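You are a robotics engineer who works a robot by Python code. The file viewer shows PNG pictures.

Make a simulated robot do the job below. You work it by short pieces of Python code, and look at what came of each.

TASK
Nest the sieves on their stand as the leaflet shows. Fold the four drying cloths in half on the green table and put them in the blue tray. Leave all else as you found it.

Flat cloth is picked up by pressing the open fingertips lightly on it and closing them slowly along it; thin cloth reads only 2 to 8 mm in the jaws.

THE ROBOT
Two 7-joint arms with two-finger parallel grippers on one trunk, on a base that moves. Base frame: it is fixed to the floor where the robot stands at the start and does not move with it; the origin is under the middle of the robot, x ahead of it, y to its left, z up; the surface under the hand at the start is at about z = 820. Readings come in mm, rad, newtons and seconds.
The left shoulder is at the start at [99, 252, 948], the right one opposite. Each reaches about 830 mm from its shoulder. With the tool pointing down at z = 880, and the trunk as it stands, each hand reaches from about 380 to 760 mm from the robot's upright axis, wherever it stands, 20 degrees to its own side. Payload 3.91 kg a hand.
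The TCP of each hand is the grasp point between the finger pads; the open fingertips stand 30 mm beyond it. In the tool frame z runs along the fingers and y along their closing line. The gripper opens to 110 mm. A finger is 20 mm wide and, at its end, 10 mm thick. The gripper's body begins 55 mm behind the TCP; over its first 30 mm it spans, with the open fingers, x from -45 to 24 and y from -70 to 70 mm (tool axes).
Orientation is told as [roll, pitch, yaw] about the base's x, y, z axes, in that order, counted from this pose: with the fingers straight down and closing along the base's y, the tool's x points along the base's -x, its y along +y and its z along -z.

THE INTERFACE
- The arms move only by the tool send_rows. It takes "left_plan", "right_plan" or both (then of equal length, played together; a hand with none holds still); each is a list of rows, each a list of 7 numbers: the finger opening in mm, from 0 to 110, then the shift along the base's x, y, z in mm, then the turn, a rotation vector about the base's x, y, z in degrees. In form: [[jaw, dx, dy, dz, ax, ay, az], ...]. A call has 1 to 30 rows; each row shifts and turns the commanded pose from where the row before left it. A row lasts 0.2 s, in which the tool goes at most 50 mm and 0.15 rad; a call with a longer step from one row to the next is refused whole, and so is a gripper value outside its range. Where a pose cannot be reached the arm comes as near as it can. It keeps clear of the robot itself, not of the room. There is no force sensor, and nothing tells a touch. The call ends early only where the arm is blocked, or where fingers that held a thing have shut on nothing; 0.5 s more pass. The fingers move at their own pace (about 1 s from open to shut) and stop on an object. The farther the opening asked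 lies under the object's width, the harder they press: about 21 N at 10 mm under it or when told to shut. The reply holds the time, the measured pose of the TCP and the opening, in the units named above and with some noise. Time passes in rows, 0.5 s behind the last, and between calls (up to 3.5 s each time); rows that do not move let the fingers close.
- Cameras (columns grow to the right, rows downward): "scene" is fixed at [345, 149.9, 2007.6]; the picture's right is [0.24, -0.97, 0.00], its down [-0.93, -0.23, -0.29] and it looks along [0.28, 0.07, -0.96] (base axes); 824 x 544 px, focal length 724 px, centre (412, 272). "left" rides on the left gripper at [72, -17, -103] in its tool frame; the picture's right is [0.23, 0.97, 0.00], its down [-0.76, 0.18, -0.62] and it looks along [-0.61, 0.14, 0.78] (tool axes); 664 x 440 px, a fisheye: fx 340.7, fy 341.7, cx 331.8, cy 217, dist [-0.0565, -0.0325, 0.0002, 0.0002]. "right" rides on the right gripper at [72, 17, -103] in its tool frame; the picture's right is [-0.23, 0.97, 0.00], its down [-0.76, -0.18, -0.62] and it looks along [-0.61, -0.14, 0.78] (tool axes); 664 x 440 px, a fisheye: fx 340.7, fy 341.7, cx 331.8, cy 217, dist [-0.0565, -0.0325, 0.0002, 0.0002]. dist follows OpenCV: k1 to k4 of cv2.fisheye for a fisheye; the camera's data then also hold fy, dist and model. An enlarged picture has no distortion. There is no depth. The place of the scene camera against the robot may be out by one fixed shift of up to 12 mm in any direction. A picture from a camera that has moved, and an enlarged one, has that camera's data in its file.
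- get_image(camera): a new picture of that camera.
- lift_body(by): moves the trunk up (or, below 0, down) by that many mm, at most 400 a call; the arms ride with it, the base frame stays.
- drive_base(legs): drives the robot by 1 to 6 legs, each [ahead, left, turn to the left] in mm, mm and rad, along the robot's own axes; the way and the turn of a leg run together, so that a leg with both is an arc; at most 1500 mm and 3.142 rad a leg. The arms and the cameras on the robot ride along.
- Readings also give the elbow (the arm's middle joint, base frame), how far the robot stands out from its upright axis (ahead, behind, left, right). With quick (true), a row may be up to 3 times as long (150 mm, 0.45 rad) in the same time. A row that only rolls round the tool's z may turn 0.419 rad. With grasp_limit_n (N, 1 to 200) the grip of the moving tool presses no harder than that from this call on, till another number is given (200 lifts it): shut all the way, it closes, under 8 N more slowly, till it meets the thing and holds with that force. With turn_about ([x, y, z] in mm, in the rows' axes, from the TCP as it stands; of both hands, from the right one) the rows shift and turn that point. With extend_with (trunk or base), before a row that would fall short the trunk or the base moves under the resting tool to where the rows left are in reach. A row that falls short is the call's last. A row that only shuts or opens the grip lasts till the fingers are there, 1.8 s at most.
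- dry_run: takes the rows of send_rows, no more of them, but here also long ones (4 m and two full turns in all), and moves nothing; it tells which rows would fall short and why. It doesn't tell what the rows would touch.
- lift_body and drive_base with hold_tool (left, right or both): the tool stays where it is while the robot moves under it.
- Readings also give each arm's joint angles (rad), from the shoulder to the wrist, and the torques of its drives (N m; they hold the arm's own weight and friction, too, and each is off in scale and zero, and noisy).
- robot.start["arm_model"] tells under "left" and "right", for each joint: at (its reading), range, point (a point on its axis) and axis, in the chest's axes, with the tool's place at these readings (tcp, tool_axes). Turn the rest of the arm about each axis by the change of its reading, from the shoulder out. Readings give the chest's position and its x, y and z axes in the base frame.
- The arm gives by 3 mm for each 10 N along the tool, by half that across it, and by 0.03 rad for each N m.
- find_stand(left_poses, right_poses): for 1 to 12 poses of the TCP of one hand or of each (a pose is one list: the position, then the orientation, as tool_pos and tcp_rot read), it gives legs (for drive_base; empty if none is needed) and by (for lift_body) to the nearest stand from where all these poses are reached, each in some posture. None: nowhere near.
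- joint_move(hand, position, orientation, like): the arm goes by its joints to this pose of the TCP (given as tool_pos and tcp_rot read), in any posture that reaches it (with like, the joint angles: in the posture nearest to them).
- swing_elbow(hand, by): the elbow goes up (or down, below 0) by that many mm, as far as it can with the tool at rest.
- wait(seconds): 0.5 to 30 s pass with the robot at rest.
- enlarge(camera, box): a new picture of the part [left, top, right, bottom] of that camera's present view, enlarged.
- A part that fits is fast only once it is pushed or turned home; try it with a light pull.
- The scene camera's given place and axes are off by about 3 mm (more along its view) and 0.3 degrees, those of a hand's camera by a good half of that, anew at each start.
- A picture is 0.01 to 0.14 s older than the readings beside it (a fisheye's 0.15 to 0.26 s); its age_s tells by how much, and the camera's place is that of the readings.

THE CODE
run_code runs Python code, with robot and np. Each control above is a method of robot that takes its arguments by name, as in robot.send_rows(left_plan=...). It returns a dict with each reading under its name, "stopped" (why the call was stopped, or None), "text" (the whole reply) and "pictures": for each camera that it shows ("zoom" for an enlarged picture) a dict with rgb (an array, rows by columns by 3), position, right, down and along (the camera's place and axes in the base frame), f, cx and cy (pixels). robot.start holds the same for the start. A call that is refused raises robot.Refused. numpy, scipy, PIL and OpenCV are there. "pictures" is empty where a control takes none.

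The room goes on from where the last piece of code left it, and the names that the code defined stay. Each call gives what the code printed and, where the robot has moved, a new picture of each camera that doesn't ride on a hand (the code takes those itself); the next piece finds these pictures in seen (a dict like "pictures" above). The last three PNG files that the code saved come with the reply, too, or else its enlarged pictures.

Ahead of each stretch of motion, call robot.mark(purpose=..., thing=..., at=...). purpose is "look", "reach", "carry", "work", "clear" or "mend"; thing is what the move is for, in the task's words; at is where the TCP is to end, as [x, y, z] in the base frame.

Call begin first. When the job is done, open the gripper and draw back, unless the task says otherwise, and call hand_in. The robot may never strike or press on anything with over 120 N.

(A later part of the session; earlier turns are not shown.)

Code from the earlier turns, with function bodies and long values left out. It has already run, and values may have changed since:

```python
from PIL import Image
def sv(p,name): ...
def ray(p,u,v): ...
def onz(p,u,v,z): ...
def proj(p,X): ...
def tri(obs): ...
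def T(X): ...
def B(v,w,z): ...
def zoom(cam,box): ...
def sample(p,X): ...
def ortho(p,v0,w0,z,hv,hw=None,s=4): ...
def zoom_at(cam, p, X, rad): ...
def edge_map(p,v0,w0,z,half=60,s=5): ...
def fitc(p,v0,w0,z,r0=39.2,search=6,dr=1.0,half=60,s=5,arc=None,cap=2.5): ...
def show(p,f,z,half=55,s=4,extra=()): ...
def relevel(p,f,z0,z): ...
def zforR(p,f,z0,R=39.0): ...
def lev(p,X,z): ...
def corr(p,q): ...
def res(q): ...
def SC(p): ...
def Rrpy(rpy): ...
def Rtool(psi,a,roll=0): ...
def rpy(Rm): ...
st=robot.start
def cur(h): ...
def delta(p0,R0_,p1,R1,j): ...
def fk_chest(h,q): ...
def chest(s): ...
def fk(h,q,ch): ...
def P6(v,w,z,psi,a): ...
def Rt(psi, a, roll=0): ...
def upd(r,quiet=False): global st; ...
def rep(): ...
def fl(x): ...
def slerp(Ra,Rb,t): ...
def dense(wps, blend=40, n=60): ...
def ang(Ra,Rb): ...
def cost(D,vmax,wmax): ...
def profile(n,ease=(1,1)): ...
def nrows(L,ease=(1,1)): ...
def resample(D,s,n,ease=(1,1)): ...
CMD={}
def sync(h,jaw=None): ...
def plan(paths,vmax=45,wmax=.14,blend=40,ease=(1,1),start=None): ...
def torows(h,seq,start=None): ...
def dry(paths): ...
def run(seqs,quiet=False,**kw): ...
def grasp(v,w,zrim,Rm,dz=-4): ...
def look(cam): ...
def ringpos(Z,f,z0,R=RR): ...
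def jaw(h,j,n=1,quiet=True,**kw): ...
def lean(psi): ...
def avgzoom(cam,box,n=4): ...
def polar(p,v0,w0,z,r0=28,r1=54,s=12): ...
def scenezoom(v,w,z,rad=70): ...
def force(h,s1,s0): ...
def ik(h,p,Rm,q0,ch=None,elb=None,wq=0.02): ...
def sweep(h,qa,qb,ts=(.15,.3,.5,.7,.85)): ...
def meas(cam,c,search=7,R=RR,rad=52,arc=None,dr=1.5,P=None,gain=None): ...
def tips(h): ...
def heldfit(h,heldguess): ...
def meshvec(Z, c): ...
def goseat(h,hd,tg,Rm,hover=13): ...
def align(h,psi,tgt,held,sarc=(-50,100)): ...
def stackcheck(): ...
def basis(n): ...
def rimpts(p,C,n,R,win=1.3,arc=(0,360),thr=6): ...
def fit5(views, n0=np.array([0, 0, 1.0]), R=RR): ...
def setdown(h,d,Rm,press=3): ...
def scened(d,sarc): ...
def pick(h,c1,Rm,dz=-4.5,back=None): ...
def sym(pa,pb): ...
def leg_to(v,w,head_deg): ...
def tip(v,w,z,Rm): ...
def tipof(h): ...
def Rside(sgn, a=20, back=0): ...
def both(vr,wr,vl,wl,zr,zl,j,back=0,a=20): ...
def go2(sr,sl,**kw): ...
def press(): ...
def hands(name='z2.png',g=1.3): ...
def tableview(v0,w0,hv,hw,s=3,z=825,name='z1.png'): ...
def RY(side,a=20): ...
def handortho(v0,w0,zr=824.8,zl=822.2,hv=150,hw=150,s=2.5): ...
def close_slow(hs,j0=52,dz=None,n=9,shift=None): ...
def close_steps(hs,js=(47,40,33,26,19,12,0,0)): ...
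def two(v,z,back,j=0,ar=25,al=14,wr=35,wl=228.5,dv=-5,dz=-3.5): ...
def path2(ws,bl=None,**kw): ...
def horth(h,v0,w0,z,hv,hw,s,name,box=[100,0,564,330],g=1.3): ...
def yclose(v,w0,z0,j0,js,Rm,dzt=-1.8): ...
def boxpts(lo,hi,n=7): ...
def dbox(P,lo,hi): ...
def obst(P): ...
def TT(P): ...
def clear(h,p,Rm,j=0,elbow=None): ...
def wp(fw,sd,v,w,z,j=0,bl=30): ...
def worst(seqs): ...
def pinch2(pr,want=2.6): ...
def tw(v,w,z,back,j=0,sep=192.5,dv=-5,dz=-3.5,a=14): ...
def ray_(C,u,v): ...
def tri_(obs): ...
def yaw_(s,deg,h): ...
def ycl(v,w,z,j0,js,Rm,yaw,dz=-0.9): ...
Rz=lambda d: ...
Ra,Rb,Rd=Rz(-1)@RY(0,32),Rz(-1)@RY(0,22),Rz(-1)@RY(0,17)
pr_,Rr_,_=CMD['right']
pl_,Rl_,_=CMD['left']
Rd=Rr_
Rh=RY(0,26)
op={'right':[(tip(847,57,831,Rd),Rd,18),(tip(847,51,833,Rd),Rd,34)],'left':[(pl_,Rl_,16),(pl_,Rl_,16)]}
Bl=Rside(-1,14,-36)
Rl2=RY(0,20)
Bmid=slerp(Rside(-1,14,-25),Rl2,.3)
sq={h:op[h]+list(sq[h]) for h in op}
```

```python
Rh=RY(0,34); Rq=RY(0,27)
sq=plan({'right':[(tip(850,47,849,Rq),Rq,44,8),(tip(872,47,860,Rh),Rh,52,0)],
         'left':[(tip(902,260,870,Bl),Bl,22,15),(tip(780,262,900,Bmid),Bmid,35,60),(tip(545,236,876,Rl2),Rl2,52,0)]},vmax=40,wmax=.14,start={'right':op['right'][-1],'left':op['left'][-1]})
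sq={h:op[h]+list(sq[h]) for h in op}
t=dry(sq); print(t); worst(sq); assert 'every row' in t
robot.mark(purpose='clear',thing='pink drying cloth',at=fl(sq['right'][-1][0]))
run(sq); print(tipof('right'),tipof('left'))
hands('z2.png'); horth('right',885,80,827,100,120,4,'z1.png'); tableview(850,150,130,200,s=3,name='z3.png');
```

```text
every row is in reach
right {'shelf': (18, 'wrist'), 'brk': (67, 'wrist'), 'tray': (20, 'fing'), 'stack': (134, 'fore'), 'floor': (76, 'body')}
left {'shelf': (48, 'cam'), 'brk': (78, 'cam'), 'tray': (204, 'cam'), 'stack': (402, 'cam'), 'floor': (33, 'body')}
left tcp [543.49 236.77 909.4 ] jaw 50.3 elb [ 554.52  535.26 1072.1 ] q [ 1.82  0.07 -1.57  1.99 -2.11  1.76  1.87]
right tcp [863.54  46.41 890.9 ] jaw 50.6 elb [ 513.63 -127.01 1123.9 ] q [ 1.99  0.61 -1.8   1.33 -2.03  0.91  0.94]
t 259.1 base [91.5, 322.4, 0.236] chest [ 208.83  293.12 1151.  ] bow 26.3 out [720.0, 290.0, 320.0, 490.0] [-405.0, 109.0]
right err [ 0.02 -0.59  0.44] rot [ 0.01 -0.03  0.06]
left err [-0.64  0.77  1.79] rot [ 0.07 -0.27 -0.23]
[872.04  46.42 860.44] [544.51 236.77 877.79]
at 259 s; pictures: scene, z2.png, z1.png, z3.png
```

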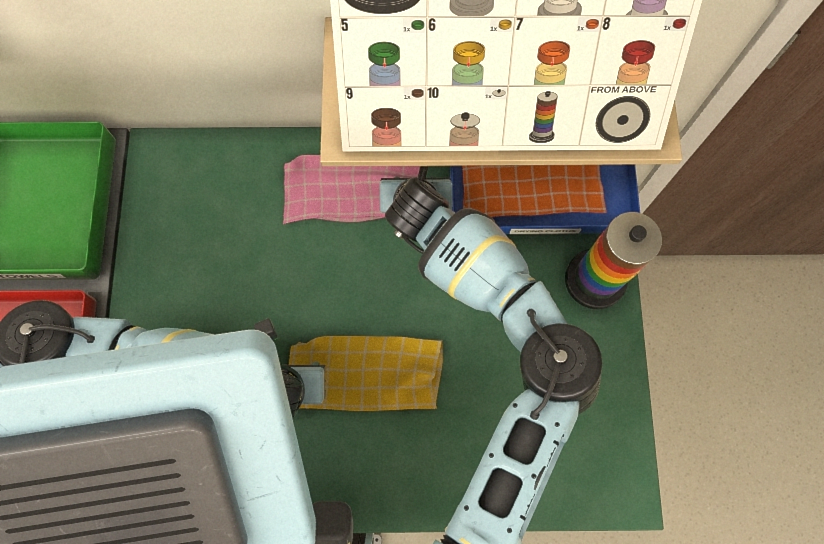

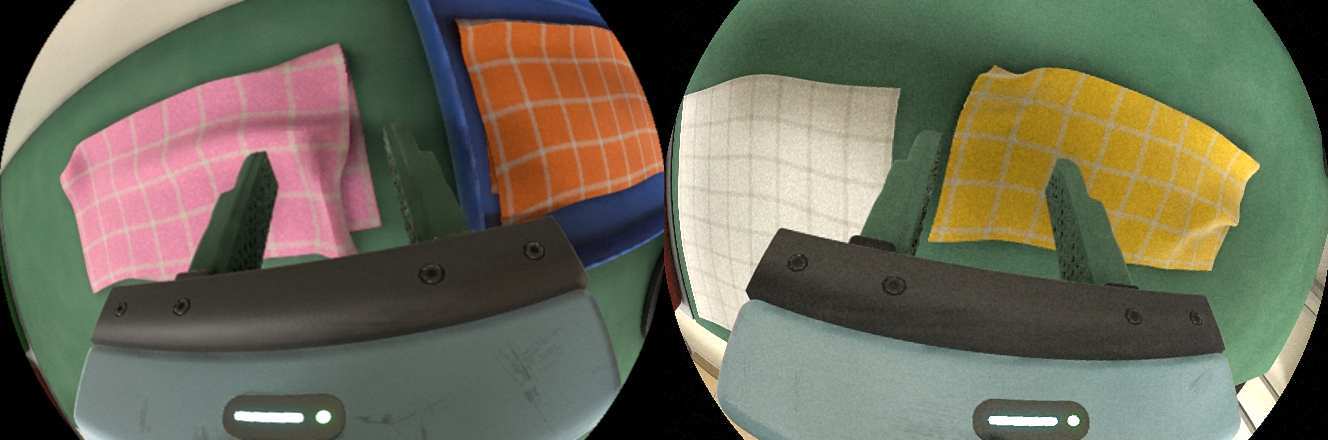

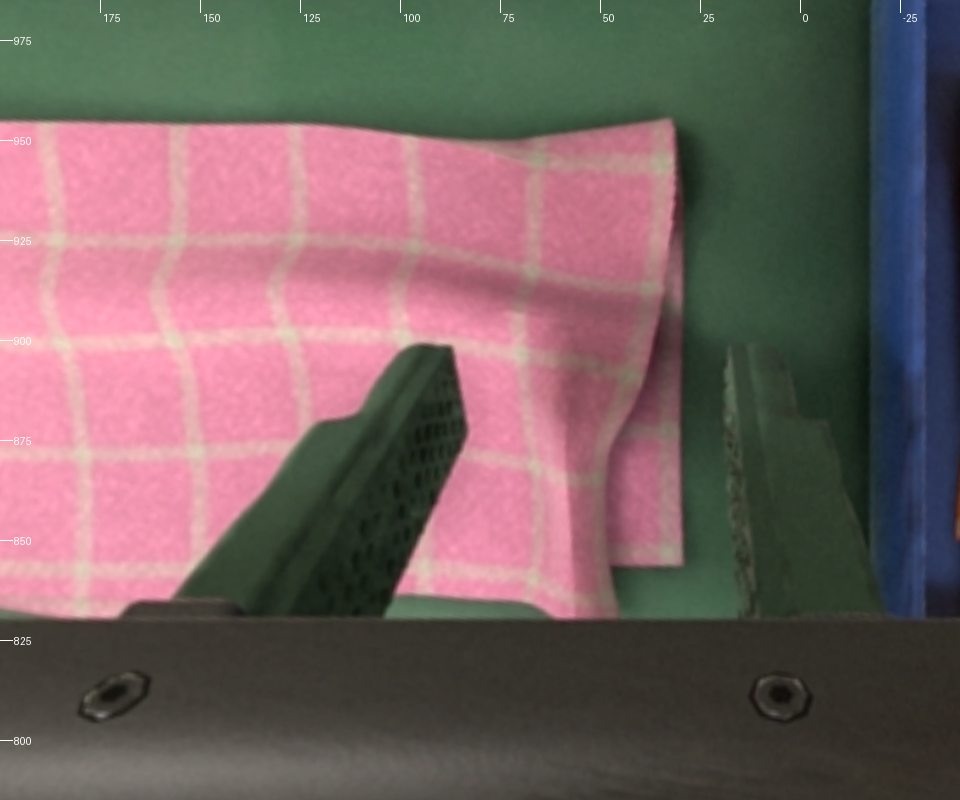

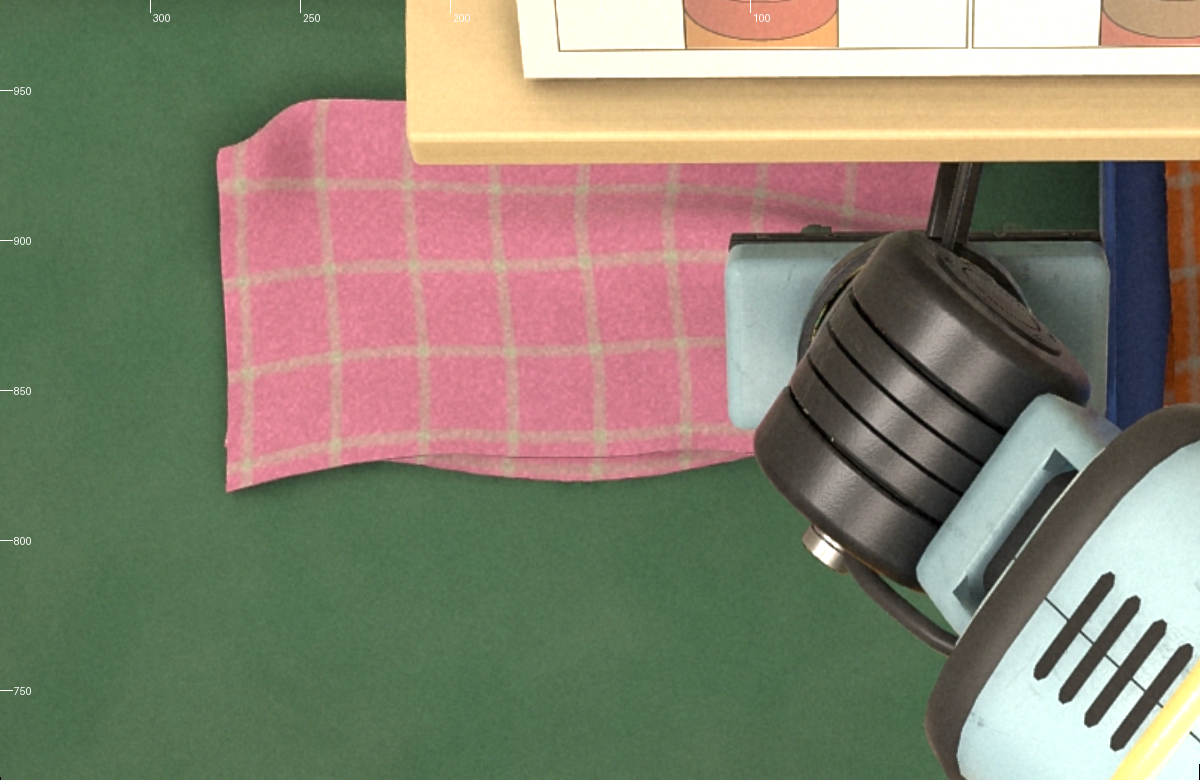

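```python
Ry=RY(-4,22); s_free=st
sq=plan({'right':[(tip(887,52,838,RY(-3,26)),RY(-3,26),54,8),(tip(887,52,822,Ry),Ry,54,0)]},vmax=12,wmax=.08); worst(sq)
robot.mark(purpose='reach',thing='pink drying cloth',at=fl(sq['right'][-1][0]))
run(sq); pr=cur('right')[0][2]-CMD['right'][0][2]; print(tipof('right'),'pressed',pr)
hands('z2.png')
```

```text
right {'shelf': (22, 'wrist'), 'brk': (65, 'wrist'), 'tray': (14, 'body'), 'stack': (134, 'fore'), 'floor': (57, 'body')}
left tcp [543.28 237.13 909.7 ] jaw 50.3 elb [ 554.52  535.26 1072.1 ] q [ 1.82  0.07 -1.57  1.99 -2.11  1.76  1.87]
right tcp [884.82  49.59 855.5 ] jaw 53.4 elb [ 535.07  -77.82 1099.  ] q [ 1.9   0.45 -1.71  0.93 -1.68  0.97  0.56]
t 260.5 base [91.5, 322.4, 0.236] chest [ 208.42  293.53 1151.  ] bow 26.3 out [770.0, 290.0, 320.0, 440.0] [-405.0, 109.0]
right err [-0.21 -0.21  2.02] rot [ 0.39 -0.09  0.04]
[886.89  51.99 824.04] pressed 2.0153008552650817
at 260 s; pictures: scene, z2.png
```

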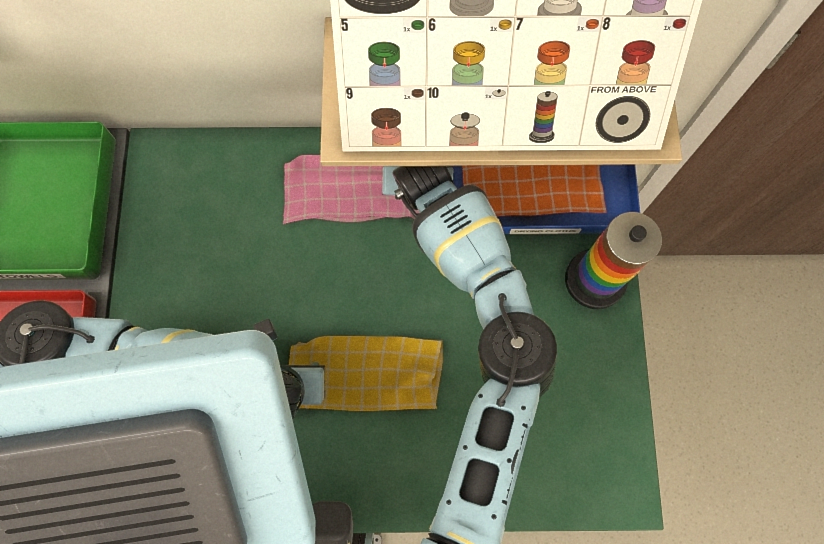

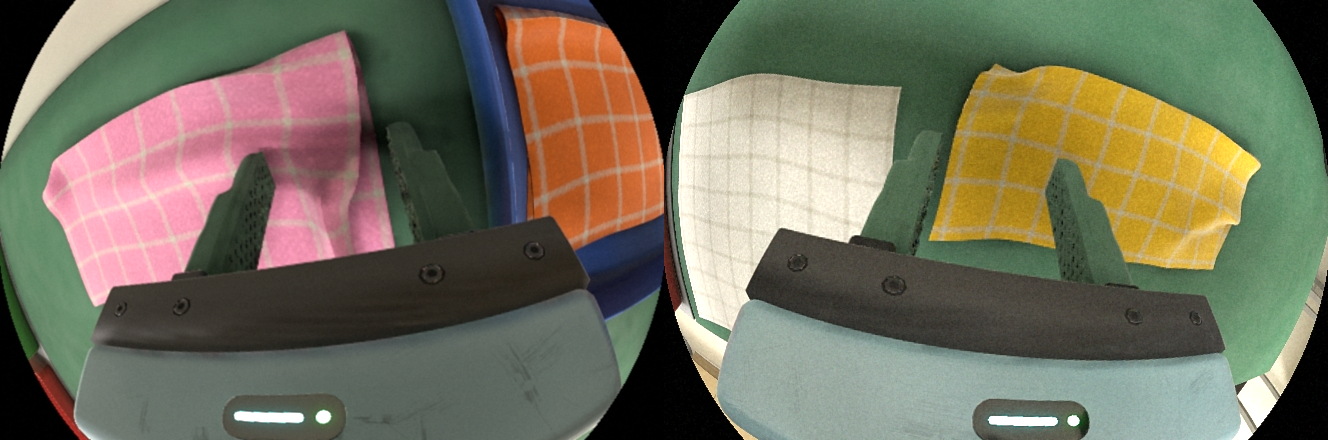

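```python
run({'right':yclose(887,52,822,54,[50,46,42,38,34,30,26],Ry)+[(tip(887,64+(26-j)*.25,820.8,Ry),Ry,j) for j in (22,18,14,8,0,0)]}); print(tipof('right'))
hands('z2.png'); horth('right',885,80,827,100,120,4,'z1.png');
ws=[wp(34,12,889,56,862,bl=15),wp(39,25,890,30,895,bl=12),wp(39,38,892,-35,912),wp(37,40,896,-130,906),wp(32,40,899,-195,890)]
tow=plan({'right':ws},vmax=20,wmax=.1); print(len(tow['right']),dry(tow)); worst(tow)
```

```text
left tcp [544.1  236.31 909.6 ] jaw 50.3 elb [ 554.52  535.26 1072.1 ] q [ 1.82  0.07 -1.57  1.98 -2.11  1.75  1.87]
right tcp [885.27  67.2  854.3 ] jaw 11.4 elb [ 538.59  -67.36 1098.  ] q [ 1.9   0.41 -1.72  0.93 -1.7   0.98  0.59]
t 263.4 base [91.5, 322.4, 0.236] chest [ 208.64  293.16 1151.  ] bow 26.3 out [770.0, 290.0, 320.0, 430.0] [-405.0, 109.0]
right err [ 0.23 -1.1   2.02] rot [ 0.31  0.01 -0.15]
[887.28  69.56 822.83]
19 every row is in reach
right {'shelf': (17, 'wrist'), 'brk': (21, 'cam'), 'tray': (19, 'body'), 'stack': (67, 'body'), 'floor': (60, 'body')}
at 263 s; pictures: scene, z2.png, z1.png
```

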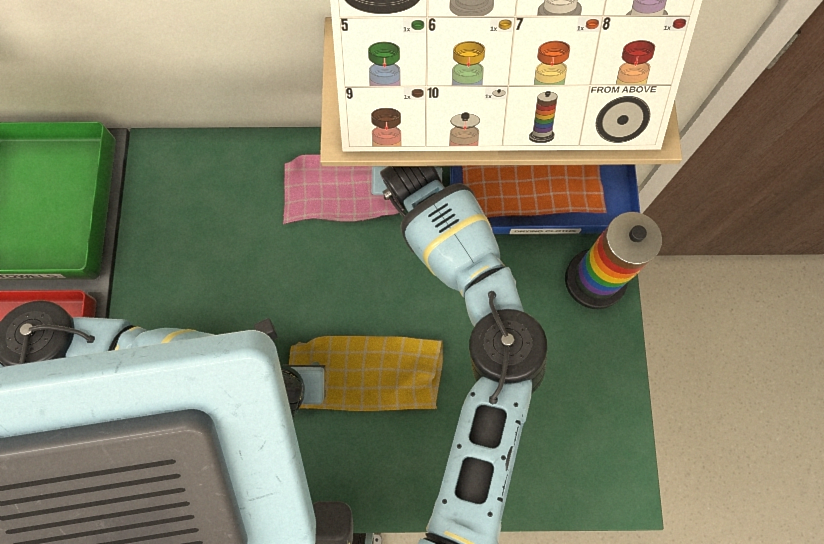

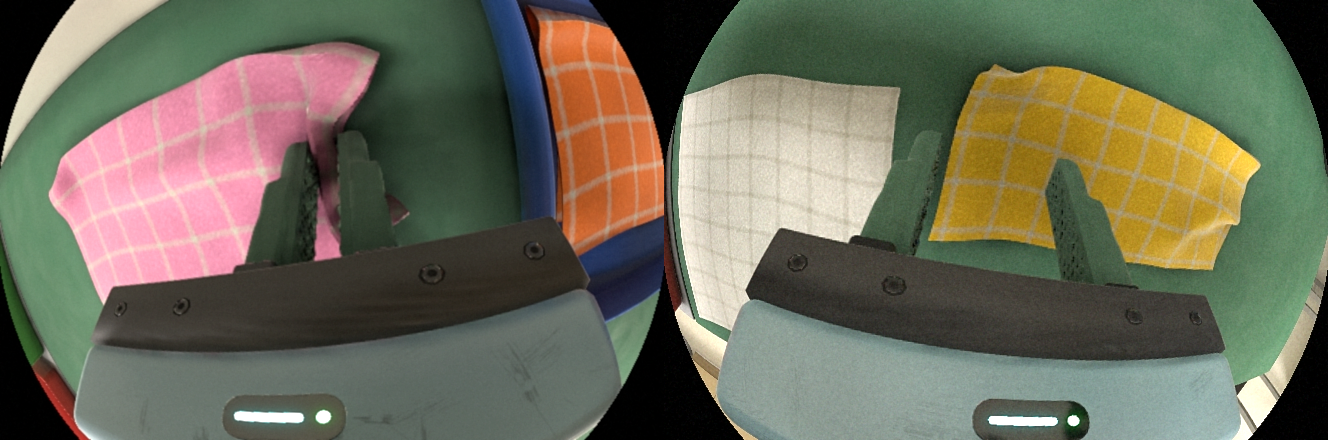

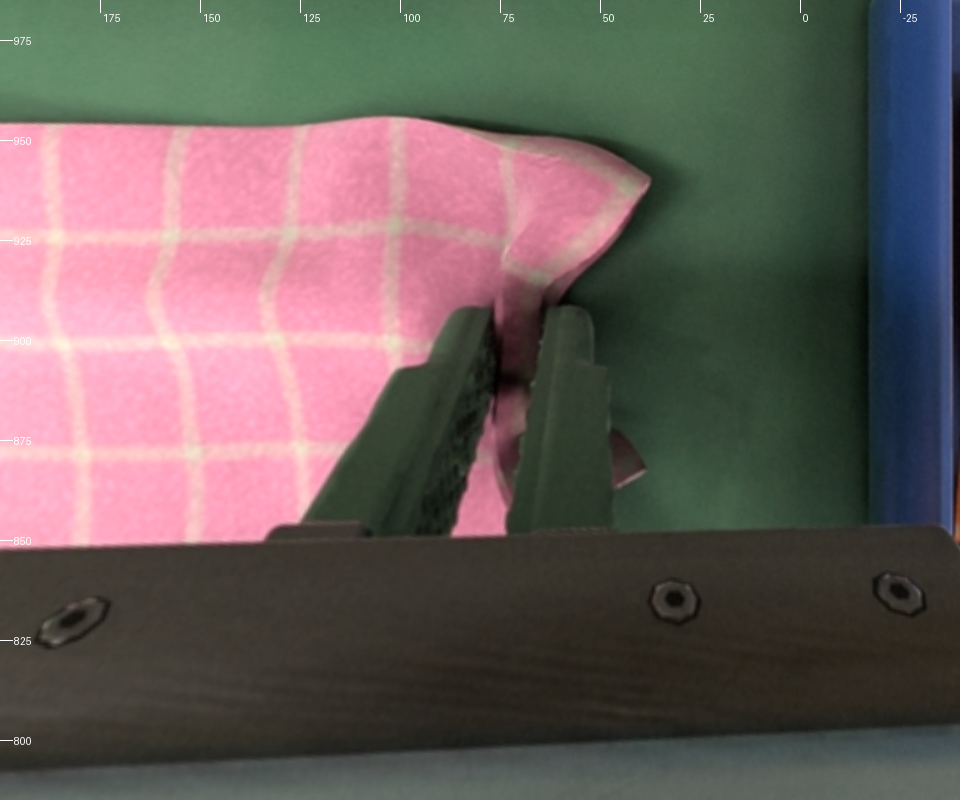

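```python
ws=[wp(34,12,889,56,862,bl=15),wp(39,25,890,30,895,bl=12),wp(39,38,892,-35,912),wp(37,40,896,-130,907),wp(32,40,899,-195,891),wp(27,38,899,-250,860,bl=0)]
tow=plan({'right':ws},vmax=20,wmax=.1); print(len(tow['right']),dry(tow)); worst(tow)
```

```text
22 every row is in reach
right {'shelf': (17, 'wrist'), 'brk': (21, 'cam'), 'tray': (17, 'body'), 'stack': (36, 'fore'), 'floor': (38, 'body')}
at 263 s; pictures: scene
```

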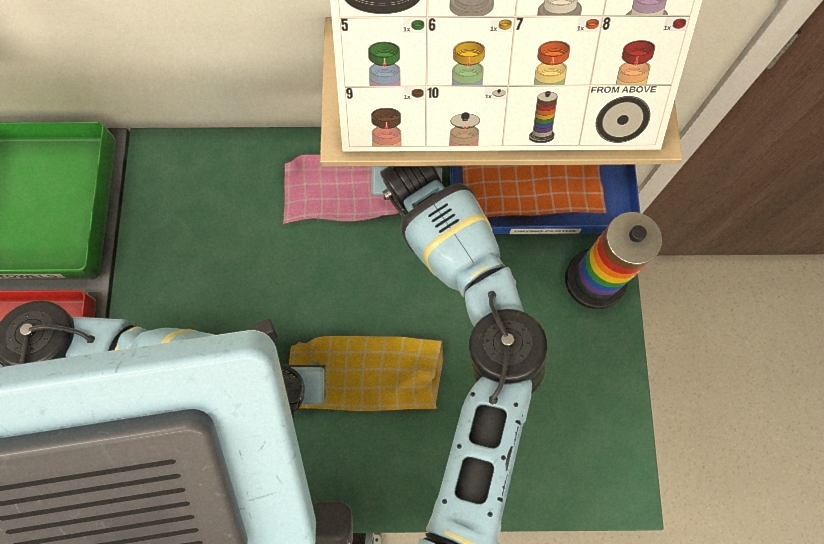

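```python
tow=plan({'right':ws[:-1]},vmax=20,wmax=.1)
robot.mark(purpose='carry',thing='pink drying cloth',at=fl(ws[-1][0]))
run(tow); print(tipof('right'))
p,Rm=cur('right'); print([k for k in st if 'elbow' in k]); el=np.array(st[[k for k in st if 'elbow' in k and 'right' in k][0]]); print(clear('right',p,Rm,11,el)); print(clear('right',ws[-1][0],ws[-1][1],11,el+B(0,-10,-10)-B(0,0,0)))
hands('z2.png'); tableview(850,-100,130,260,s=2.5,name='z3.png');
```

```text
left tcp [544.44 236.43 909.5 ] jaw 50.3 elb [ 554.52  535.26 1072.1 ] q [ 1.82  0.07 -1.57  1.98 -2.11  1.75  1.87]
right tcp [ 891.38 -175.78  915.3 ] jaw 11.4 elb [ 509.38 -135.43 1148.2 ] q [ 2.1   0.63 -2.12  1.04 -2.2   0.98  0.6 ]
t 267.6 base [91.5, 322.4, 0.236] chest [ 209.05  293.17 1151.3 ] bow 26.3 out [760.0, 290.0, 320.0, 500.0] [-405.0, 109.0]
right err [-0.21 -0.54  0.75] rot [ 0.16  0.05 -0.1 ]
[ 898.76 -195.48  891.69]
['left_elbow', 'right_elbow']
(586, {'shelf': (26, 'wrist'), 'brk': (81, 'body'), 'tray': (26, 'body'), 'stack': (66, 'body'), 'floor': (62, 'body')})
(619, {'shelf': (38, 'fore'), 'brk': (66, 'body'), 'tray': (17, 'body'), 'stack': (31, 'fore'), 'floor': (38, 'body')})
at 268 s; pictures: scene, z2.png, z3.png
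```

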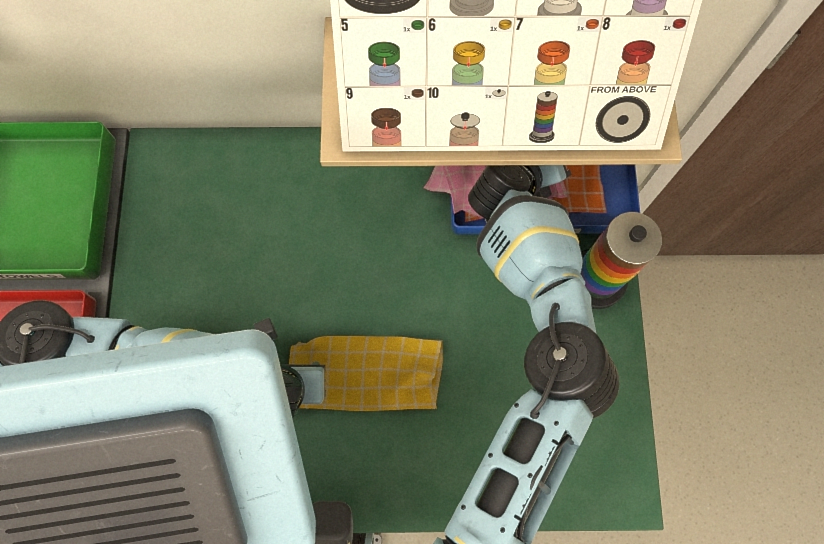

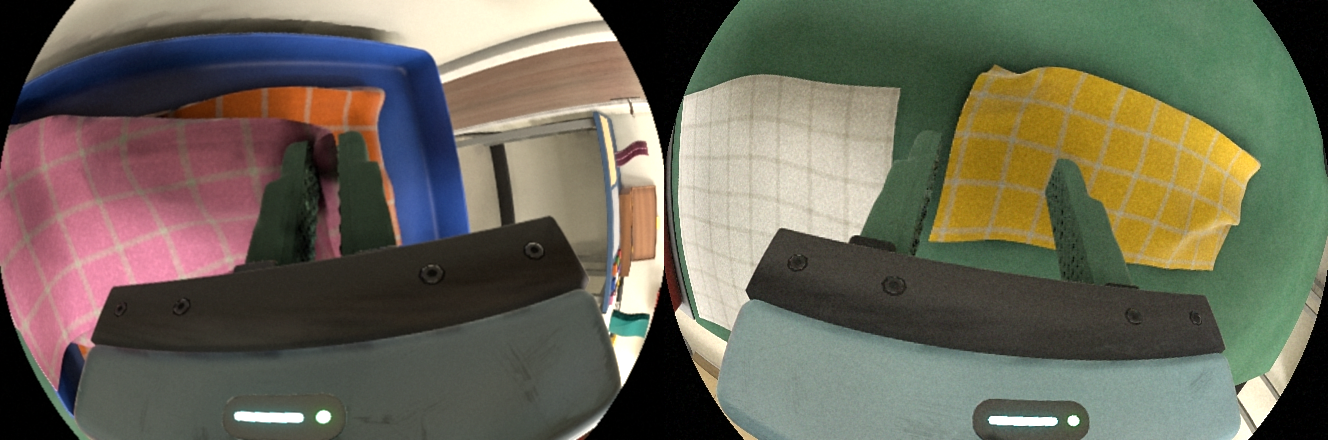

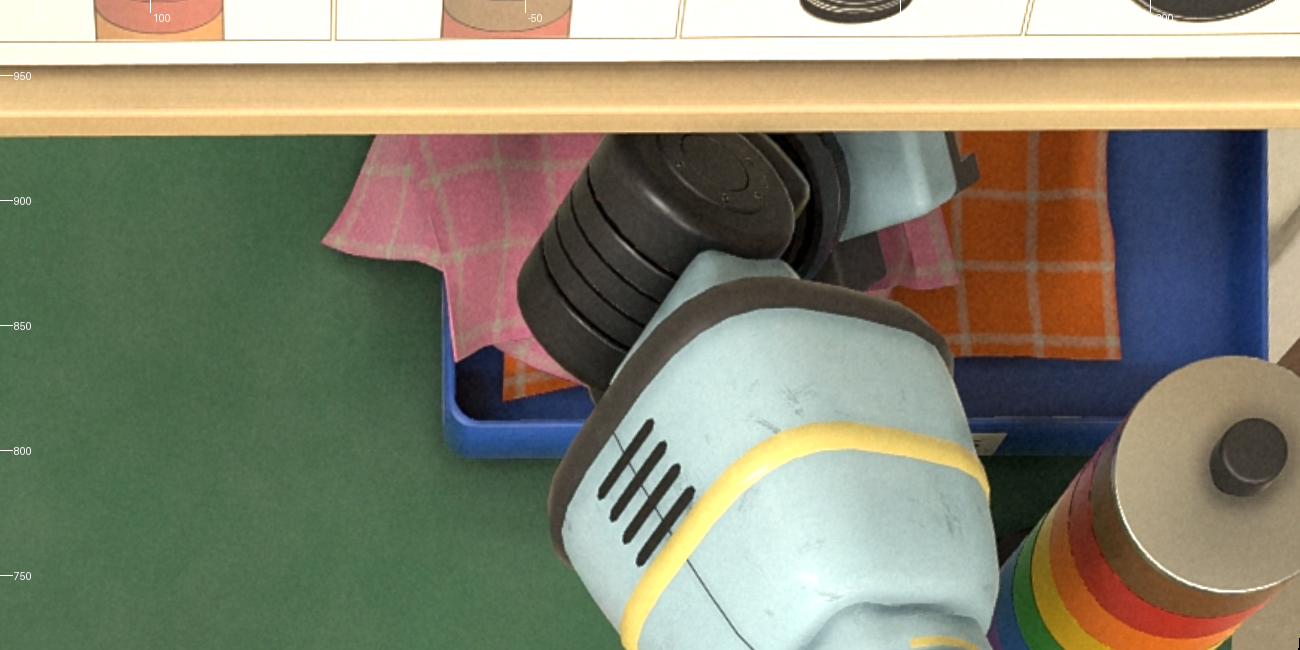

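```python
Z=zoom('scene',[410,150,510,240]); Image.fromarray(np.clip(Z['rgb']*1.4,0,255).astype(np.uint8)).save('z1.png')
Z=zoom('right',[0,60,360,420]); Image.fromarray(np.clip(Z['rgb']*1.4,0,255).astype(np.uint8)).save('z2.png')
horth('right',890,-90,865,110,170,3,'z3.png',box=[0,40,420,440]);
```

```text
at 268 s; pictures: z1.png, z2.png, z3.png
```

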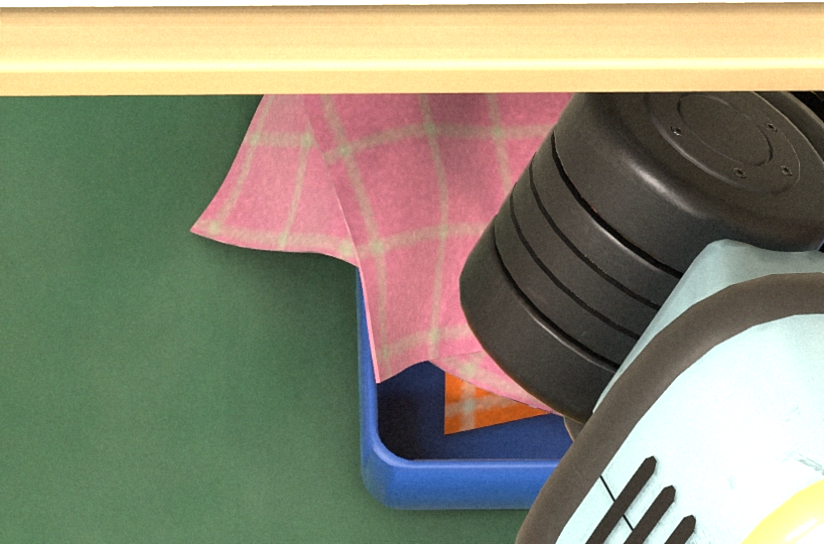

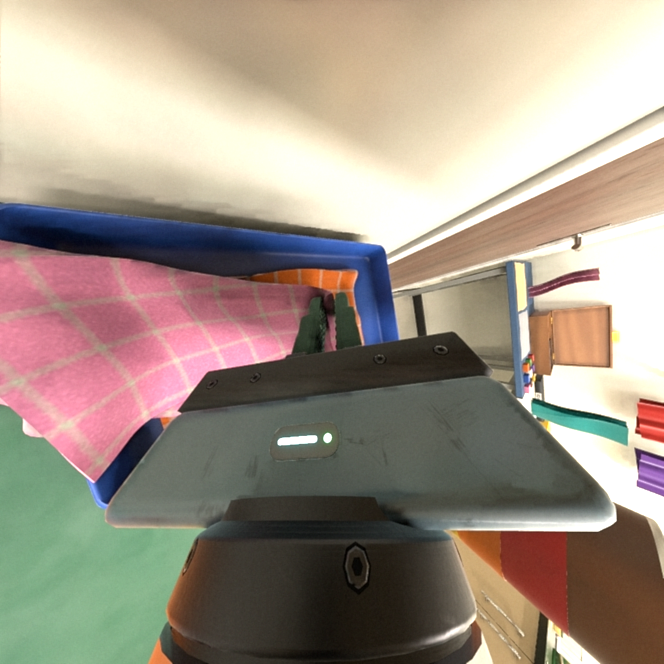

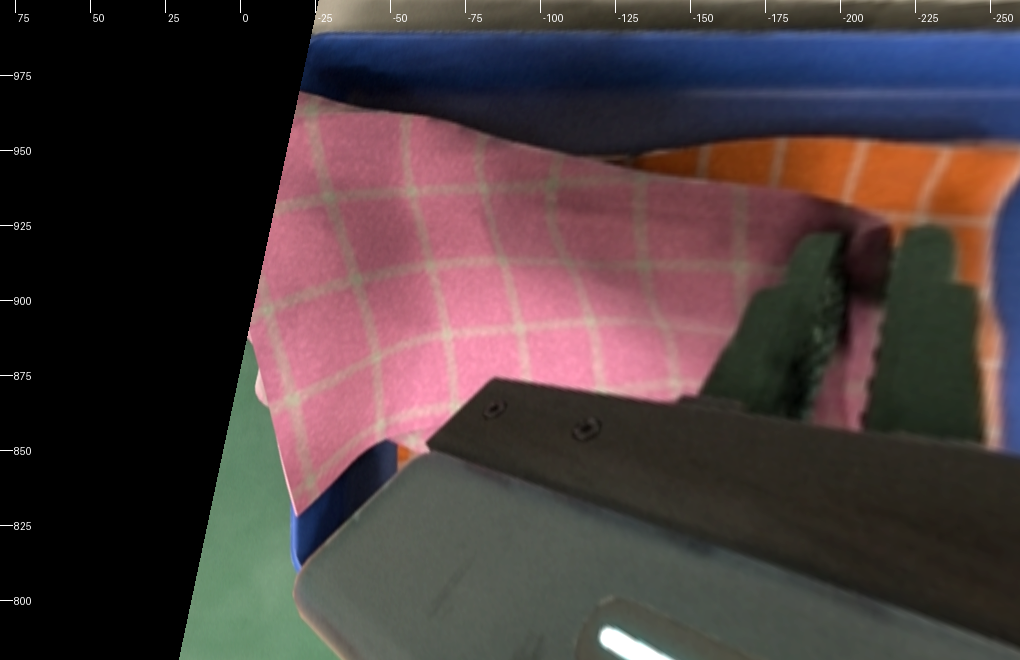

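```python
fin=plan({'right':[wp(29,40,898,-235,878,bl=15),wp(27,39,897,-258,860,bl=0)]},vmax=14,wmax=.1); t=dry(fin); print(t); worst(fin); assert 'every row' in t
robot.mark(purpose='carry',thing='pink drying cloth',at=fl(fin['right'][-1][0]))
run(fin); print(tipof('right'))
p,Rm=cur('right'); print(clear('right',p,Rm,11,np.array(st['right_elbow'])))
hands('z2.png'); tableview(850,-150,130,220,s=3,name='z3.png'); horth('right',890,-150,835,110,170,3,'z1.png',box=[0,40,420,440]);
```

```text
every row is in reach
right {'shelf': (28, 'wrist'), 'brk': (66, 'body'), 'tray': (14, 'body'), 'stack': (31, 'fore'), 'floor': (36, 'body')}
left tcp [544.42 236.34 909.6 ] jaw 50.3 elb [ 554.52  535.26 1072.1 ] q [ 1.82  0.07 -1.57  1.98 -2.11  1.75  1.87]
right tcp [ 892.37 -238.77  884.3 ] jaw 11.4 elb [ 513.73 -126.21 1116.9 ] q [ 1.99  0.6  -2.07  0.74 -2.06  0.88  0.37]
t 269.8 base [91.5, 322.4, 0.236] chest [ 208.93  293.09 1151.3 ] bow 26.3 out [770.0, 290.0, 320.0, 560.0] [-405.0, 109.0]
right err [ 0.08 -0.44 -0.  ] rot [ 0.16 -0.2   0.05]
[ 897.2  -258.39  859.98]
(618, {'shelf': (44, 'fore'), 'brk': (66, 'body'), 'tray': (14, 'body'), 'stack': (33, 'fore'), 'floor': (36, 'body')})
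at 270 s; pictures: scene, z2.png, z3.png, z1.png
```

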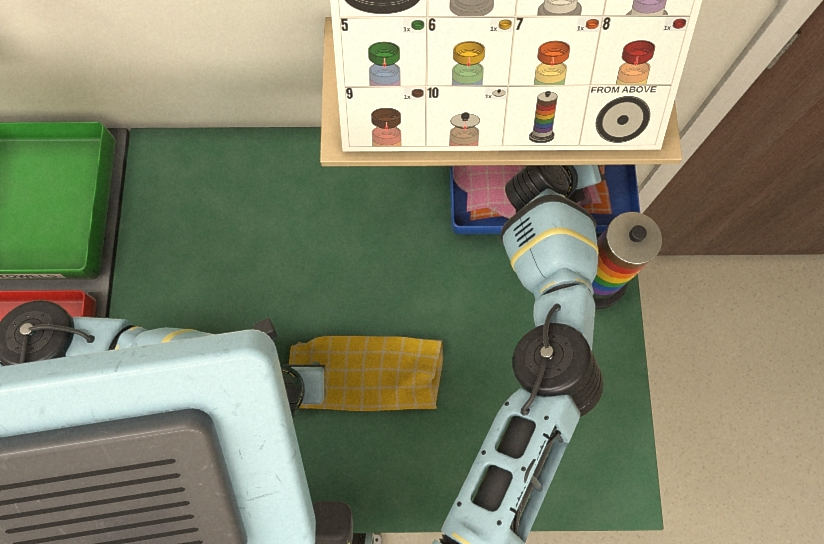

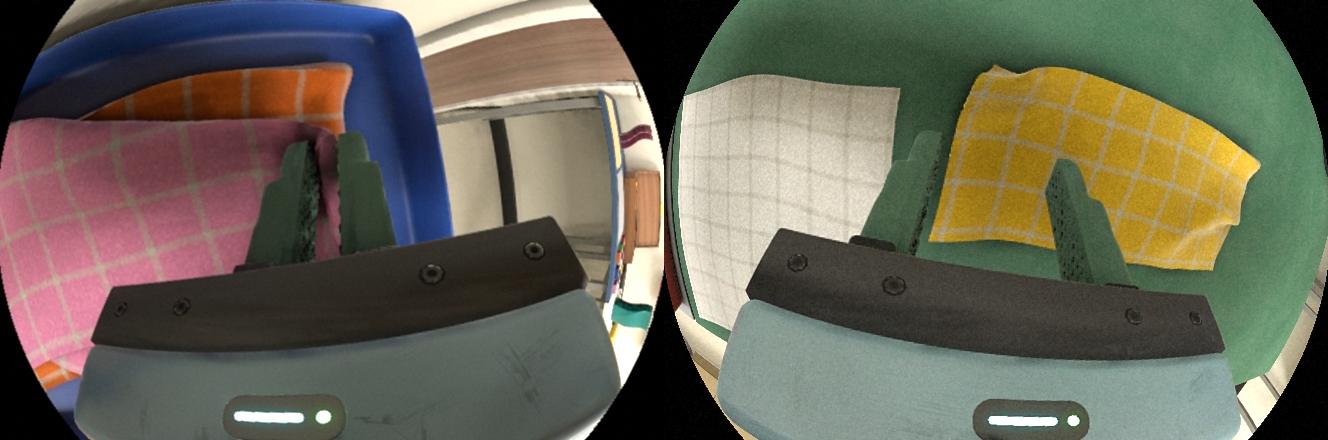

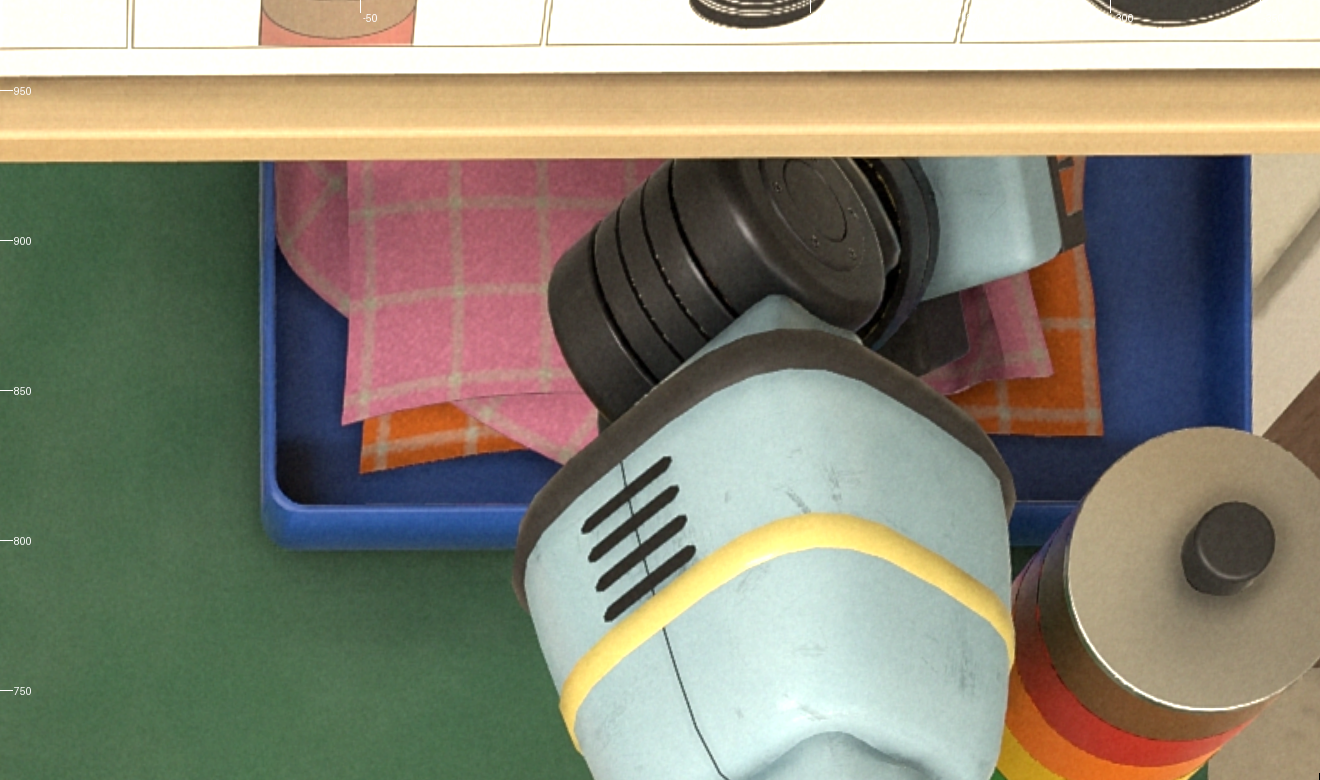

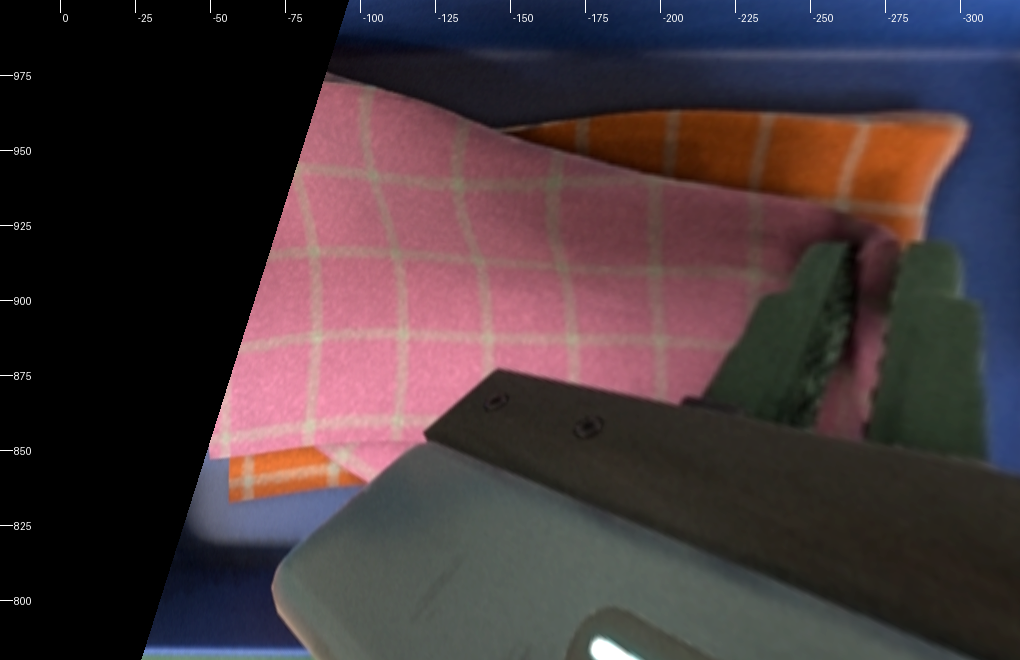

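```python
Z=zoom('scene',[440,155,530,235]); Image.fromarray(np.clip(Z['rgb']*1.5,0,255).astype(np.uint8)).save('z1.png')
Z=zoom('right',[0,60,140,440]); Image.fromarray(np.clip(Z['rgb']*1.4,0,255).astype(np.uint8)).save('z2.png')
Z=zoom('left',[200,0,664,200]); Image.fromarray(np.clip(Z['rgb']*1.4,0,255).astype(np.uint8)).save('z3.png')
```

```text
at 270 s; pictures: z1.png, z2.png, z3.png
```

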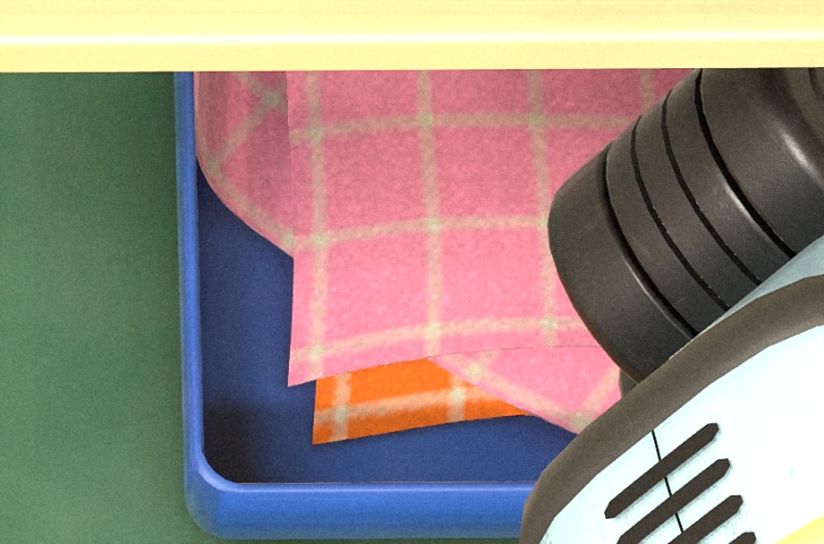

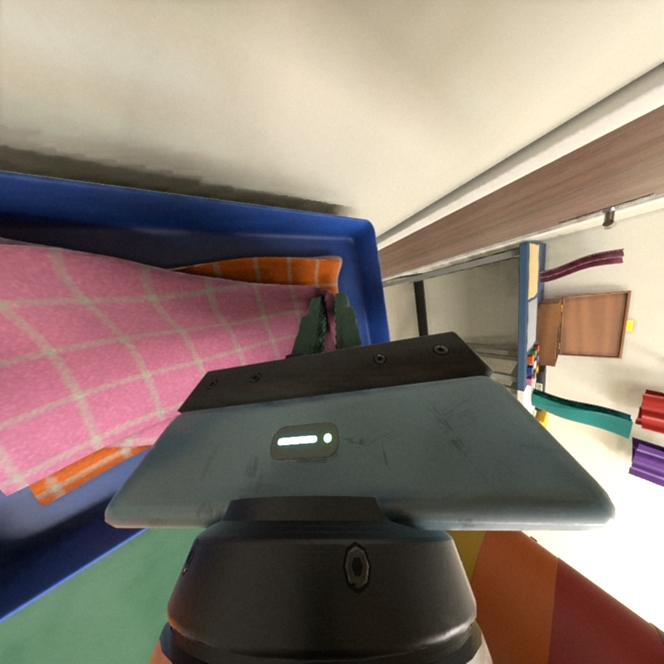

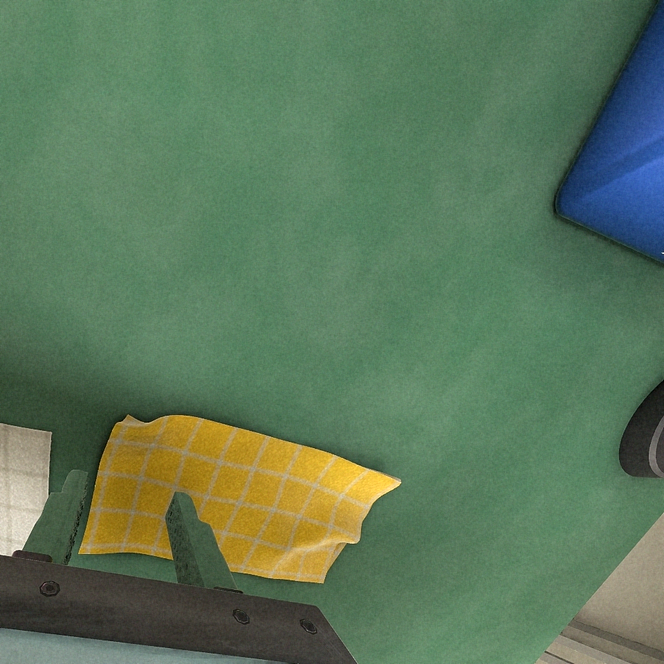

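```python
print([ (j['range']) for j in robot.start['arm_model']['right']['joints']] if 'joints' in robot.start['arm_model']['right'] else robot.start['arm_model']['right'])
for top in ([wp(35,86,885,-58,1028,bl=0)],[wp(42,84,882,-58,1028,bl=0)],[wp(35,80,885,-62,1018,bl=0)]):
    upw=[wp(30,52,893,-200,905),wp(33,68,889,-135,962),wp(35,79,886,-88,1003)]+top
    sq=plan({'right':upw},vmax=18,wmax=.1); print(len(sq['right']),dry(sq)); worst(sq)
```

```text
{'at': [2.8037, 0.35133, -1.47027, 1.52524, -1.03917, 1.86087, -1.8572], 'range': [[-1.15192, 2.96706], [-0.40143, 2.56563], [-2.56563, 2.56563], [0.03491, 2.51327], [-2.86234, 2.86234], [-2.00713, 2.00713], [-3.00197, 3.00197]], 'point': [[20.0, -182.0, 0.0], [20.0, -252.0, 0.0], [51.1, -286.4, 88.4], [124.2, -338.5, 305.5], [136.7, -259.9, 370.5], [143.6, -68.2, 453.3], [178.0, -68.0, 410.3]], 'axis': [[0.0, -1.0, 0.0], [0.9434, 0.0, -0.3316], [0.3113, -0.3441, 0.8858], [-0.9501, -0.0942, 0.2973], [0.033, 0.9176, 0.3962], [-0.749, 0.2852, -0.598], [0.6246, 0.003, -0.7809]], 'slides': [False, False, False, False, False, False, False], 'tcp': [262.3, -67.6, 304.9], 'tool_axes': [[-0.7809, 0.0028, -0.6246], [0.0003, 1.0, 0.0041], [0.6246, 0.003, -0.7809]]}
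17 every row is in reach
right {'shelf': (14, 'body'), 'brk': (8, 'cam'), 'tray': (15, 'body'), 'stack': (36, 'fore'), 'floor': (38, 'body')}
17 every row is in reach
right {'shelf': (10, 'body'), 'brk': (25, 'cam'), 'tray': (15, 'body'), 'stack': (36, 'fore'), 'floor': (38, 'body')}
16 every row is in reach
right {'shelf': (10, 'body'), 'brk': (11, 'cam'), 'tray': (15, 'body'), 'stack': (36, 'fore'), 'floor': (38, 'body')}
at 270 s; pictures: scene
```

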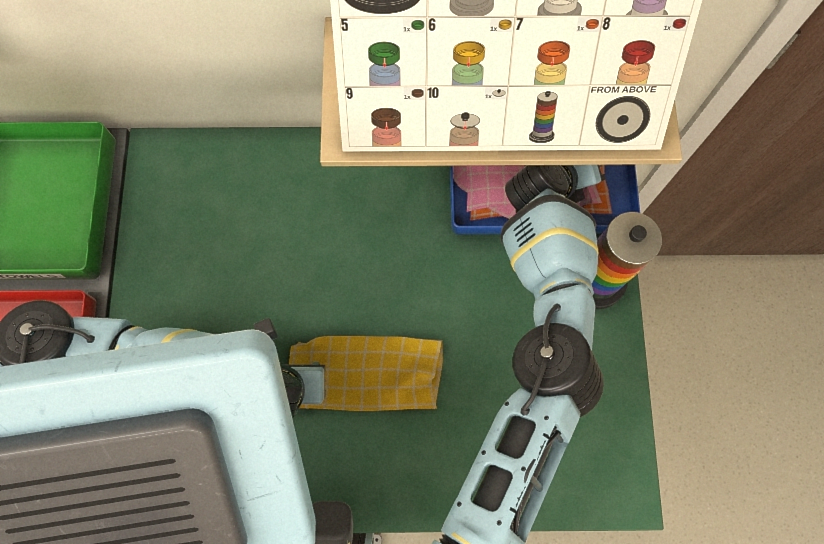

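```python
for top,mid in ((wp(42,91,884,-60,1026,bl=0),wp(39,82,886,-92,997)),(wp(40,93,884,-60,1028,bl=0),wp(39,84,886,-92,997))):
    upw=[wp(31,53,893,-200,903),wp(35,70,889,-137,957),mid,top]
    sq=plan({'right':upw},vmax=18,wmax=.1); print(len(sq['right']),dry(sq)); worst(sq)
    q=np.array(st['right_joint_pos'] if 'right_joint_pos' in st else st[[k for k in st if 'joint' in k and 'right' in k][0]])
    for s in sq['right']: q,e=ik('right',s[0],s[1],q)
    print(q,e,T(fk('right',q,chest(st))[2][3]))
```

```text
16 every row is in reach
right {'shelf': (26, 'body'), 'brk': (22, 'cam'), 'tray': (14, 'body'), 'stack': (36, 'fore'), 'floor': (38, 'body')}
[ 2.27  0.32 -2.41  1.35 -2.65  1.6   0.64] 3.017932710116874e-07 [ 543.43  -45.43 1198.46]
16 every row is in reach
right {'shelf': (25, 'body'), 'brk': (19, 'cam'), 'tray': (14, 'body'), 'stack': (37, 'fore'), 'floor': (38, 'body')}
[ 2.26  0.29 -2.42  1.31 -2.64  1.63  0.62] 3.0735676307311136e-07 [ 546.34  -37.05 1194.02]
at 270 s; pictures: scene
```

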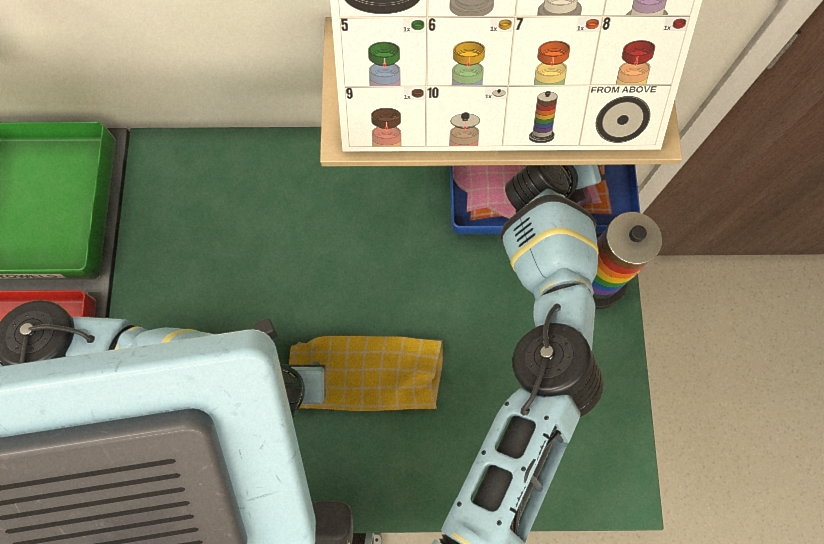

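```python
upw=[wp(31,53,893,-200,903),wp(35,70,889,-137,957),wp(39,82,886,-92,997),wp(42,91,884,-60,1026,bl=0)]
sq=plan({'right':upw},vmax=18,wmax=.1)
robot.mark(purpose='mend',thing='pink drying cloth',at=fl(sq['right'][-1][0]))
run(sq); print(tipof('right'))
p,Rm=cur('right'); print(clear('right',p,Rm,11,np.array(st['right_elbow'])))
hands('z2.png'); Z=zoom('scene',[420,140,580,245]); Image.fromarray(np.clip(Z['rgb']*1.5,0,255).astype(np.uint8)).save('z1.png')
```

```text
left tcp [544.54 236.41 909.5 ] jaw 50.3 elb [ 554.67  535.43 1070.9 ] q [ 1.82  0.07 -1.57  1.98 -2.1   1.76  1.87]
right tcp [ 871.58  -30.57 1025.5 ] jaw 11.2 elb [ 543.43  -44.04 1200.2 ] q [ 2.29  0.31 -2.42  1.35 -2.63  1.6   0.65]
t 273.3 base [91.5, 322.4, 0.236] chest [ 209.53  293.05 1150.1 ] bow 26.4 out [740.0, 290.0, 320.0, 410.0] [-405.0, 109.0]
right err [0.22 0.45 0.01] rot [ 0.27  0.22 -0.23]
[ 884.1   -59.61 1025.82]
(537, {'shelf': (25, 'body'), 'brk': (21, 'cam'), 'tray': (86, 'body'), 'stack': (210, 'fore'), 'floor': (128, 'body')})
at 274 s; pictures: scene, z2.png, z1.png
```

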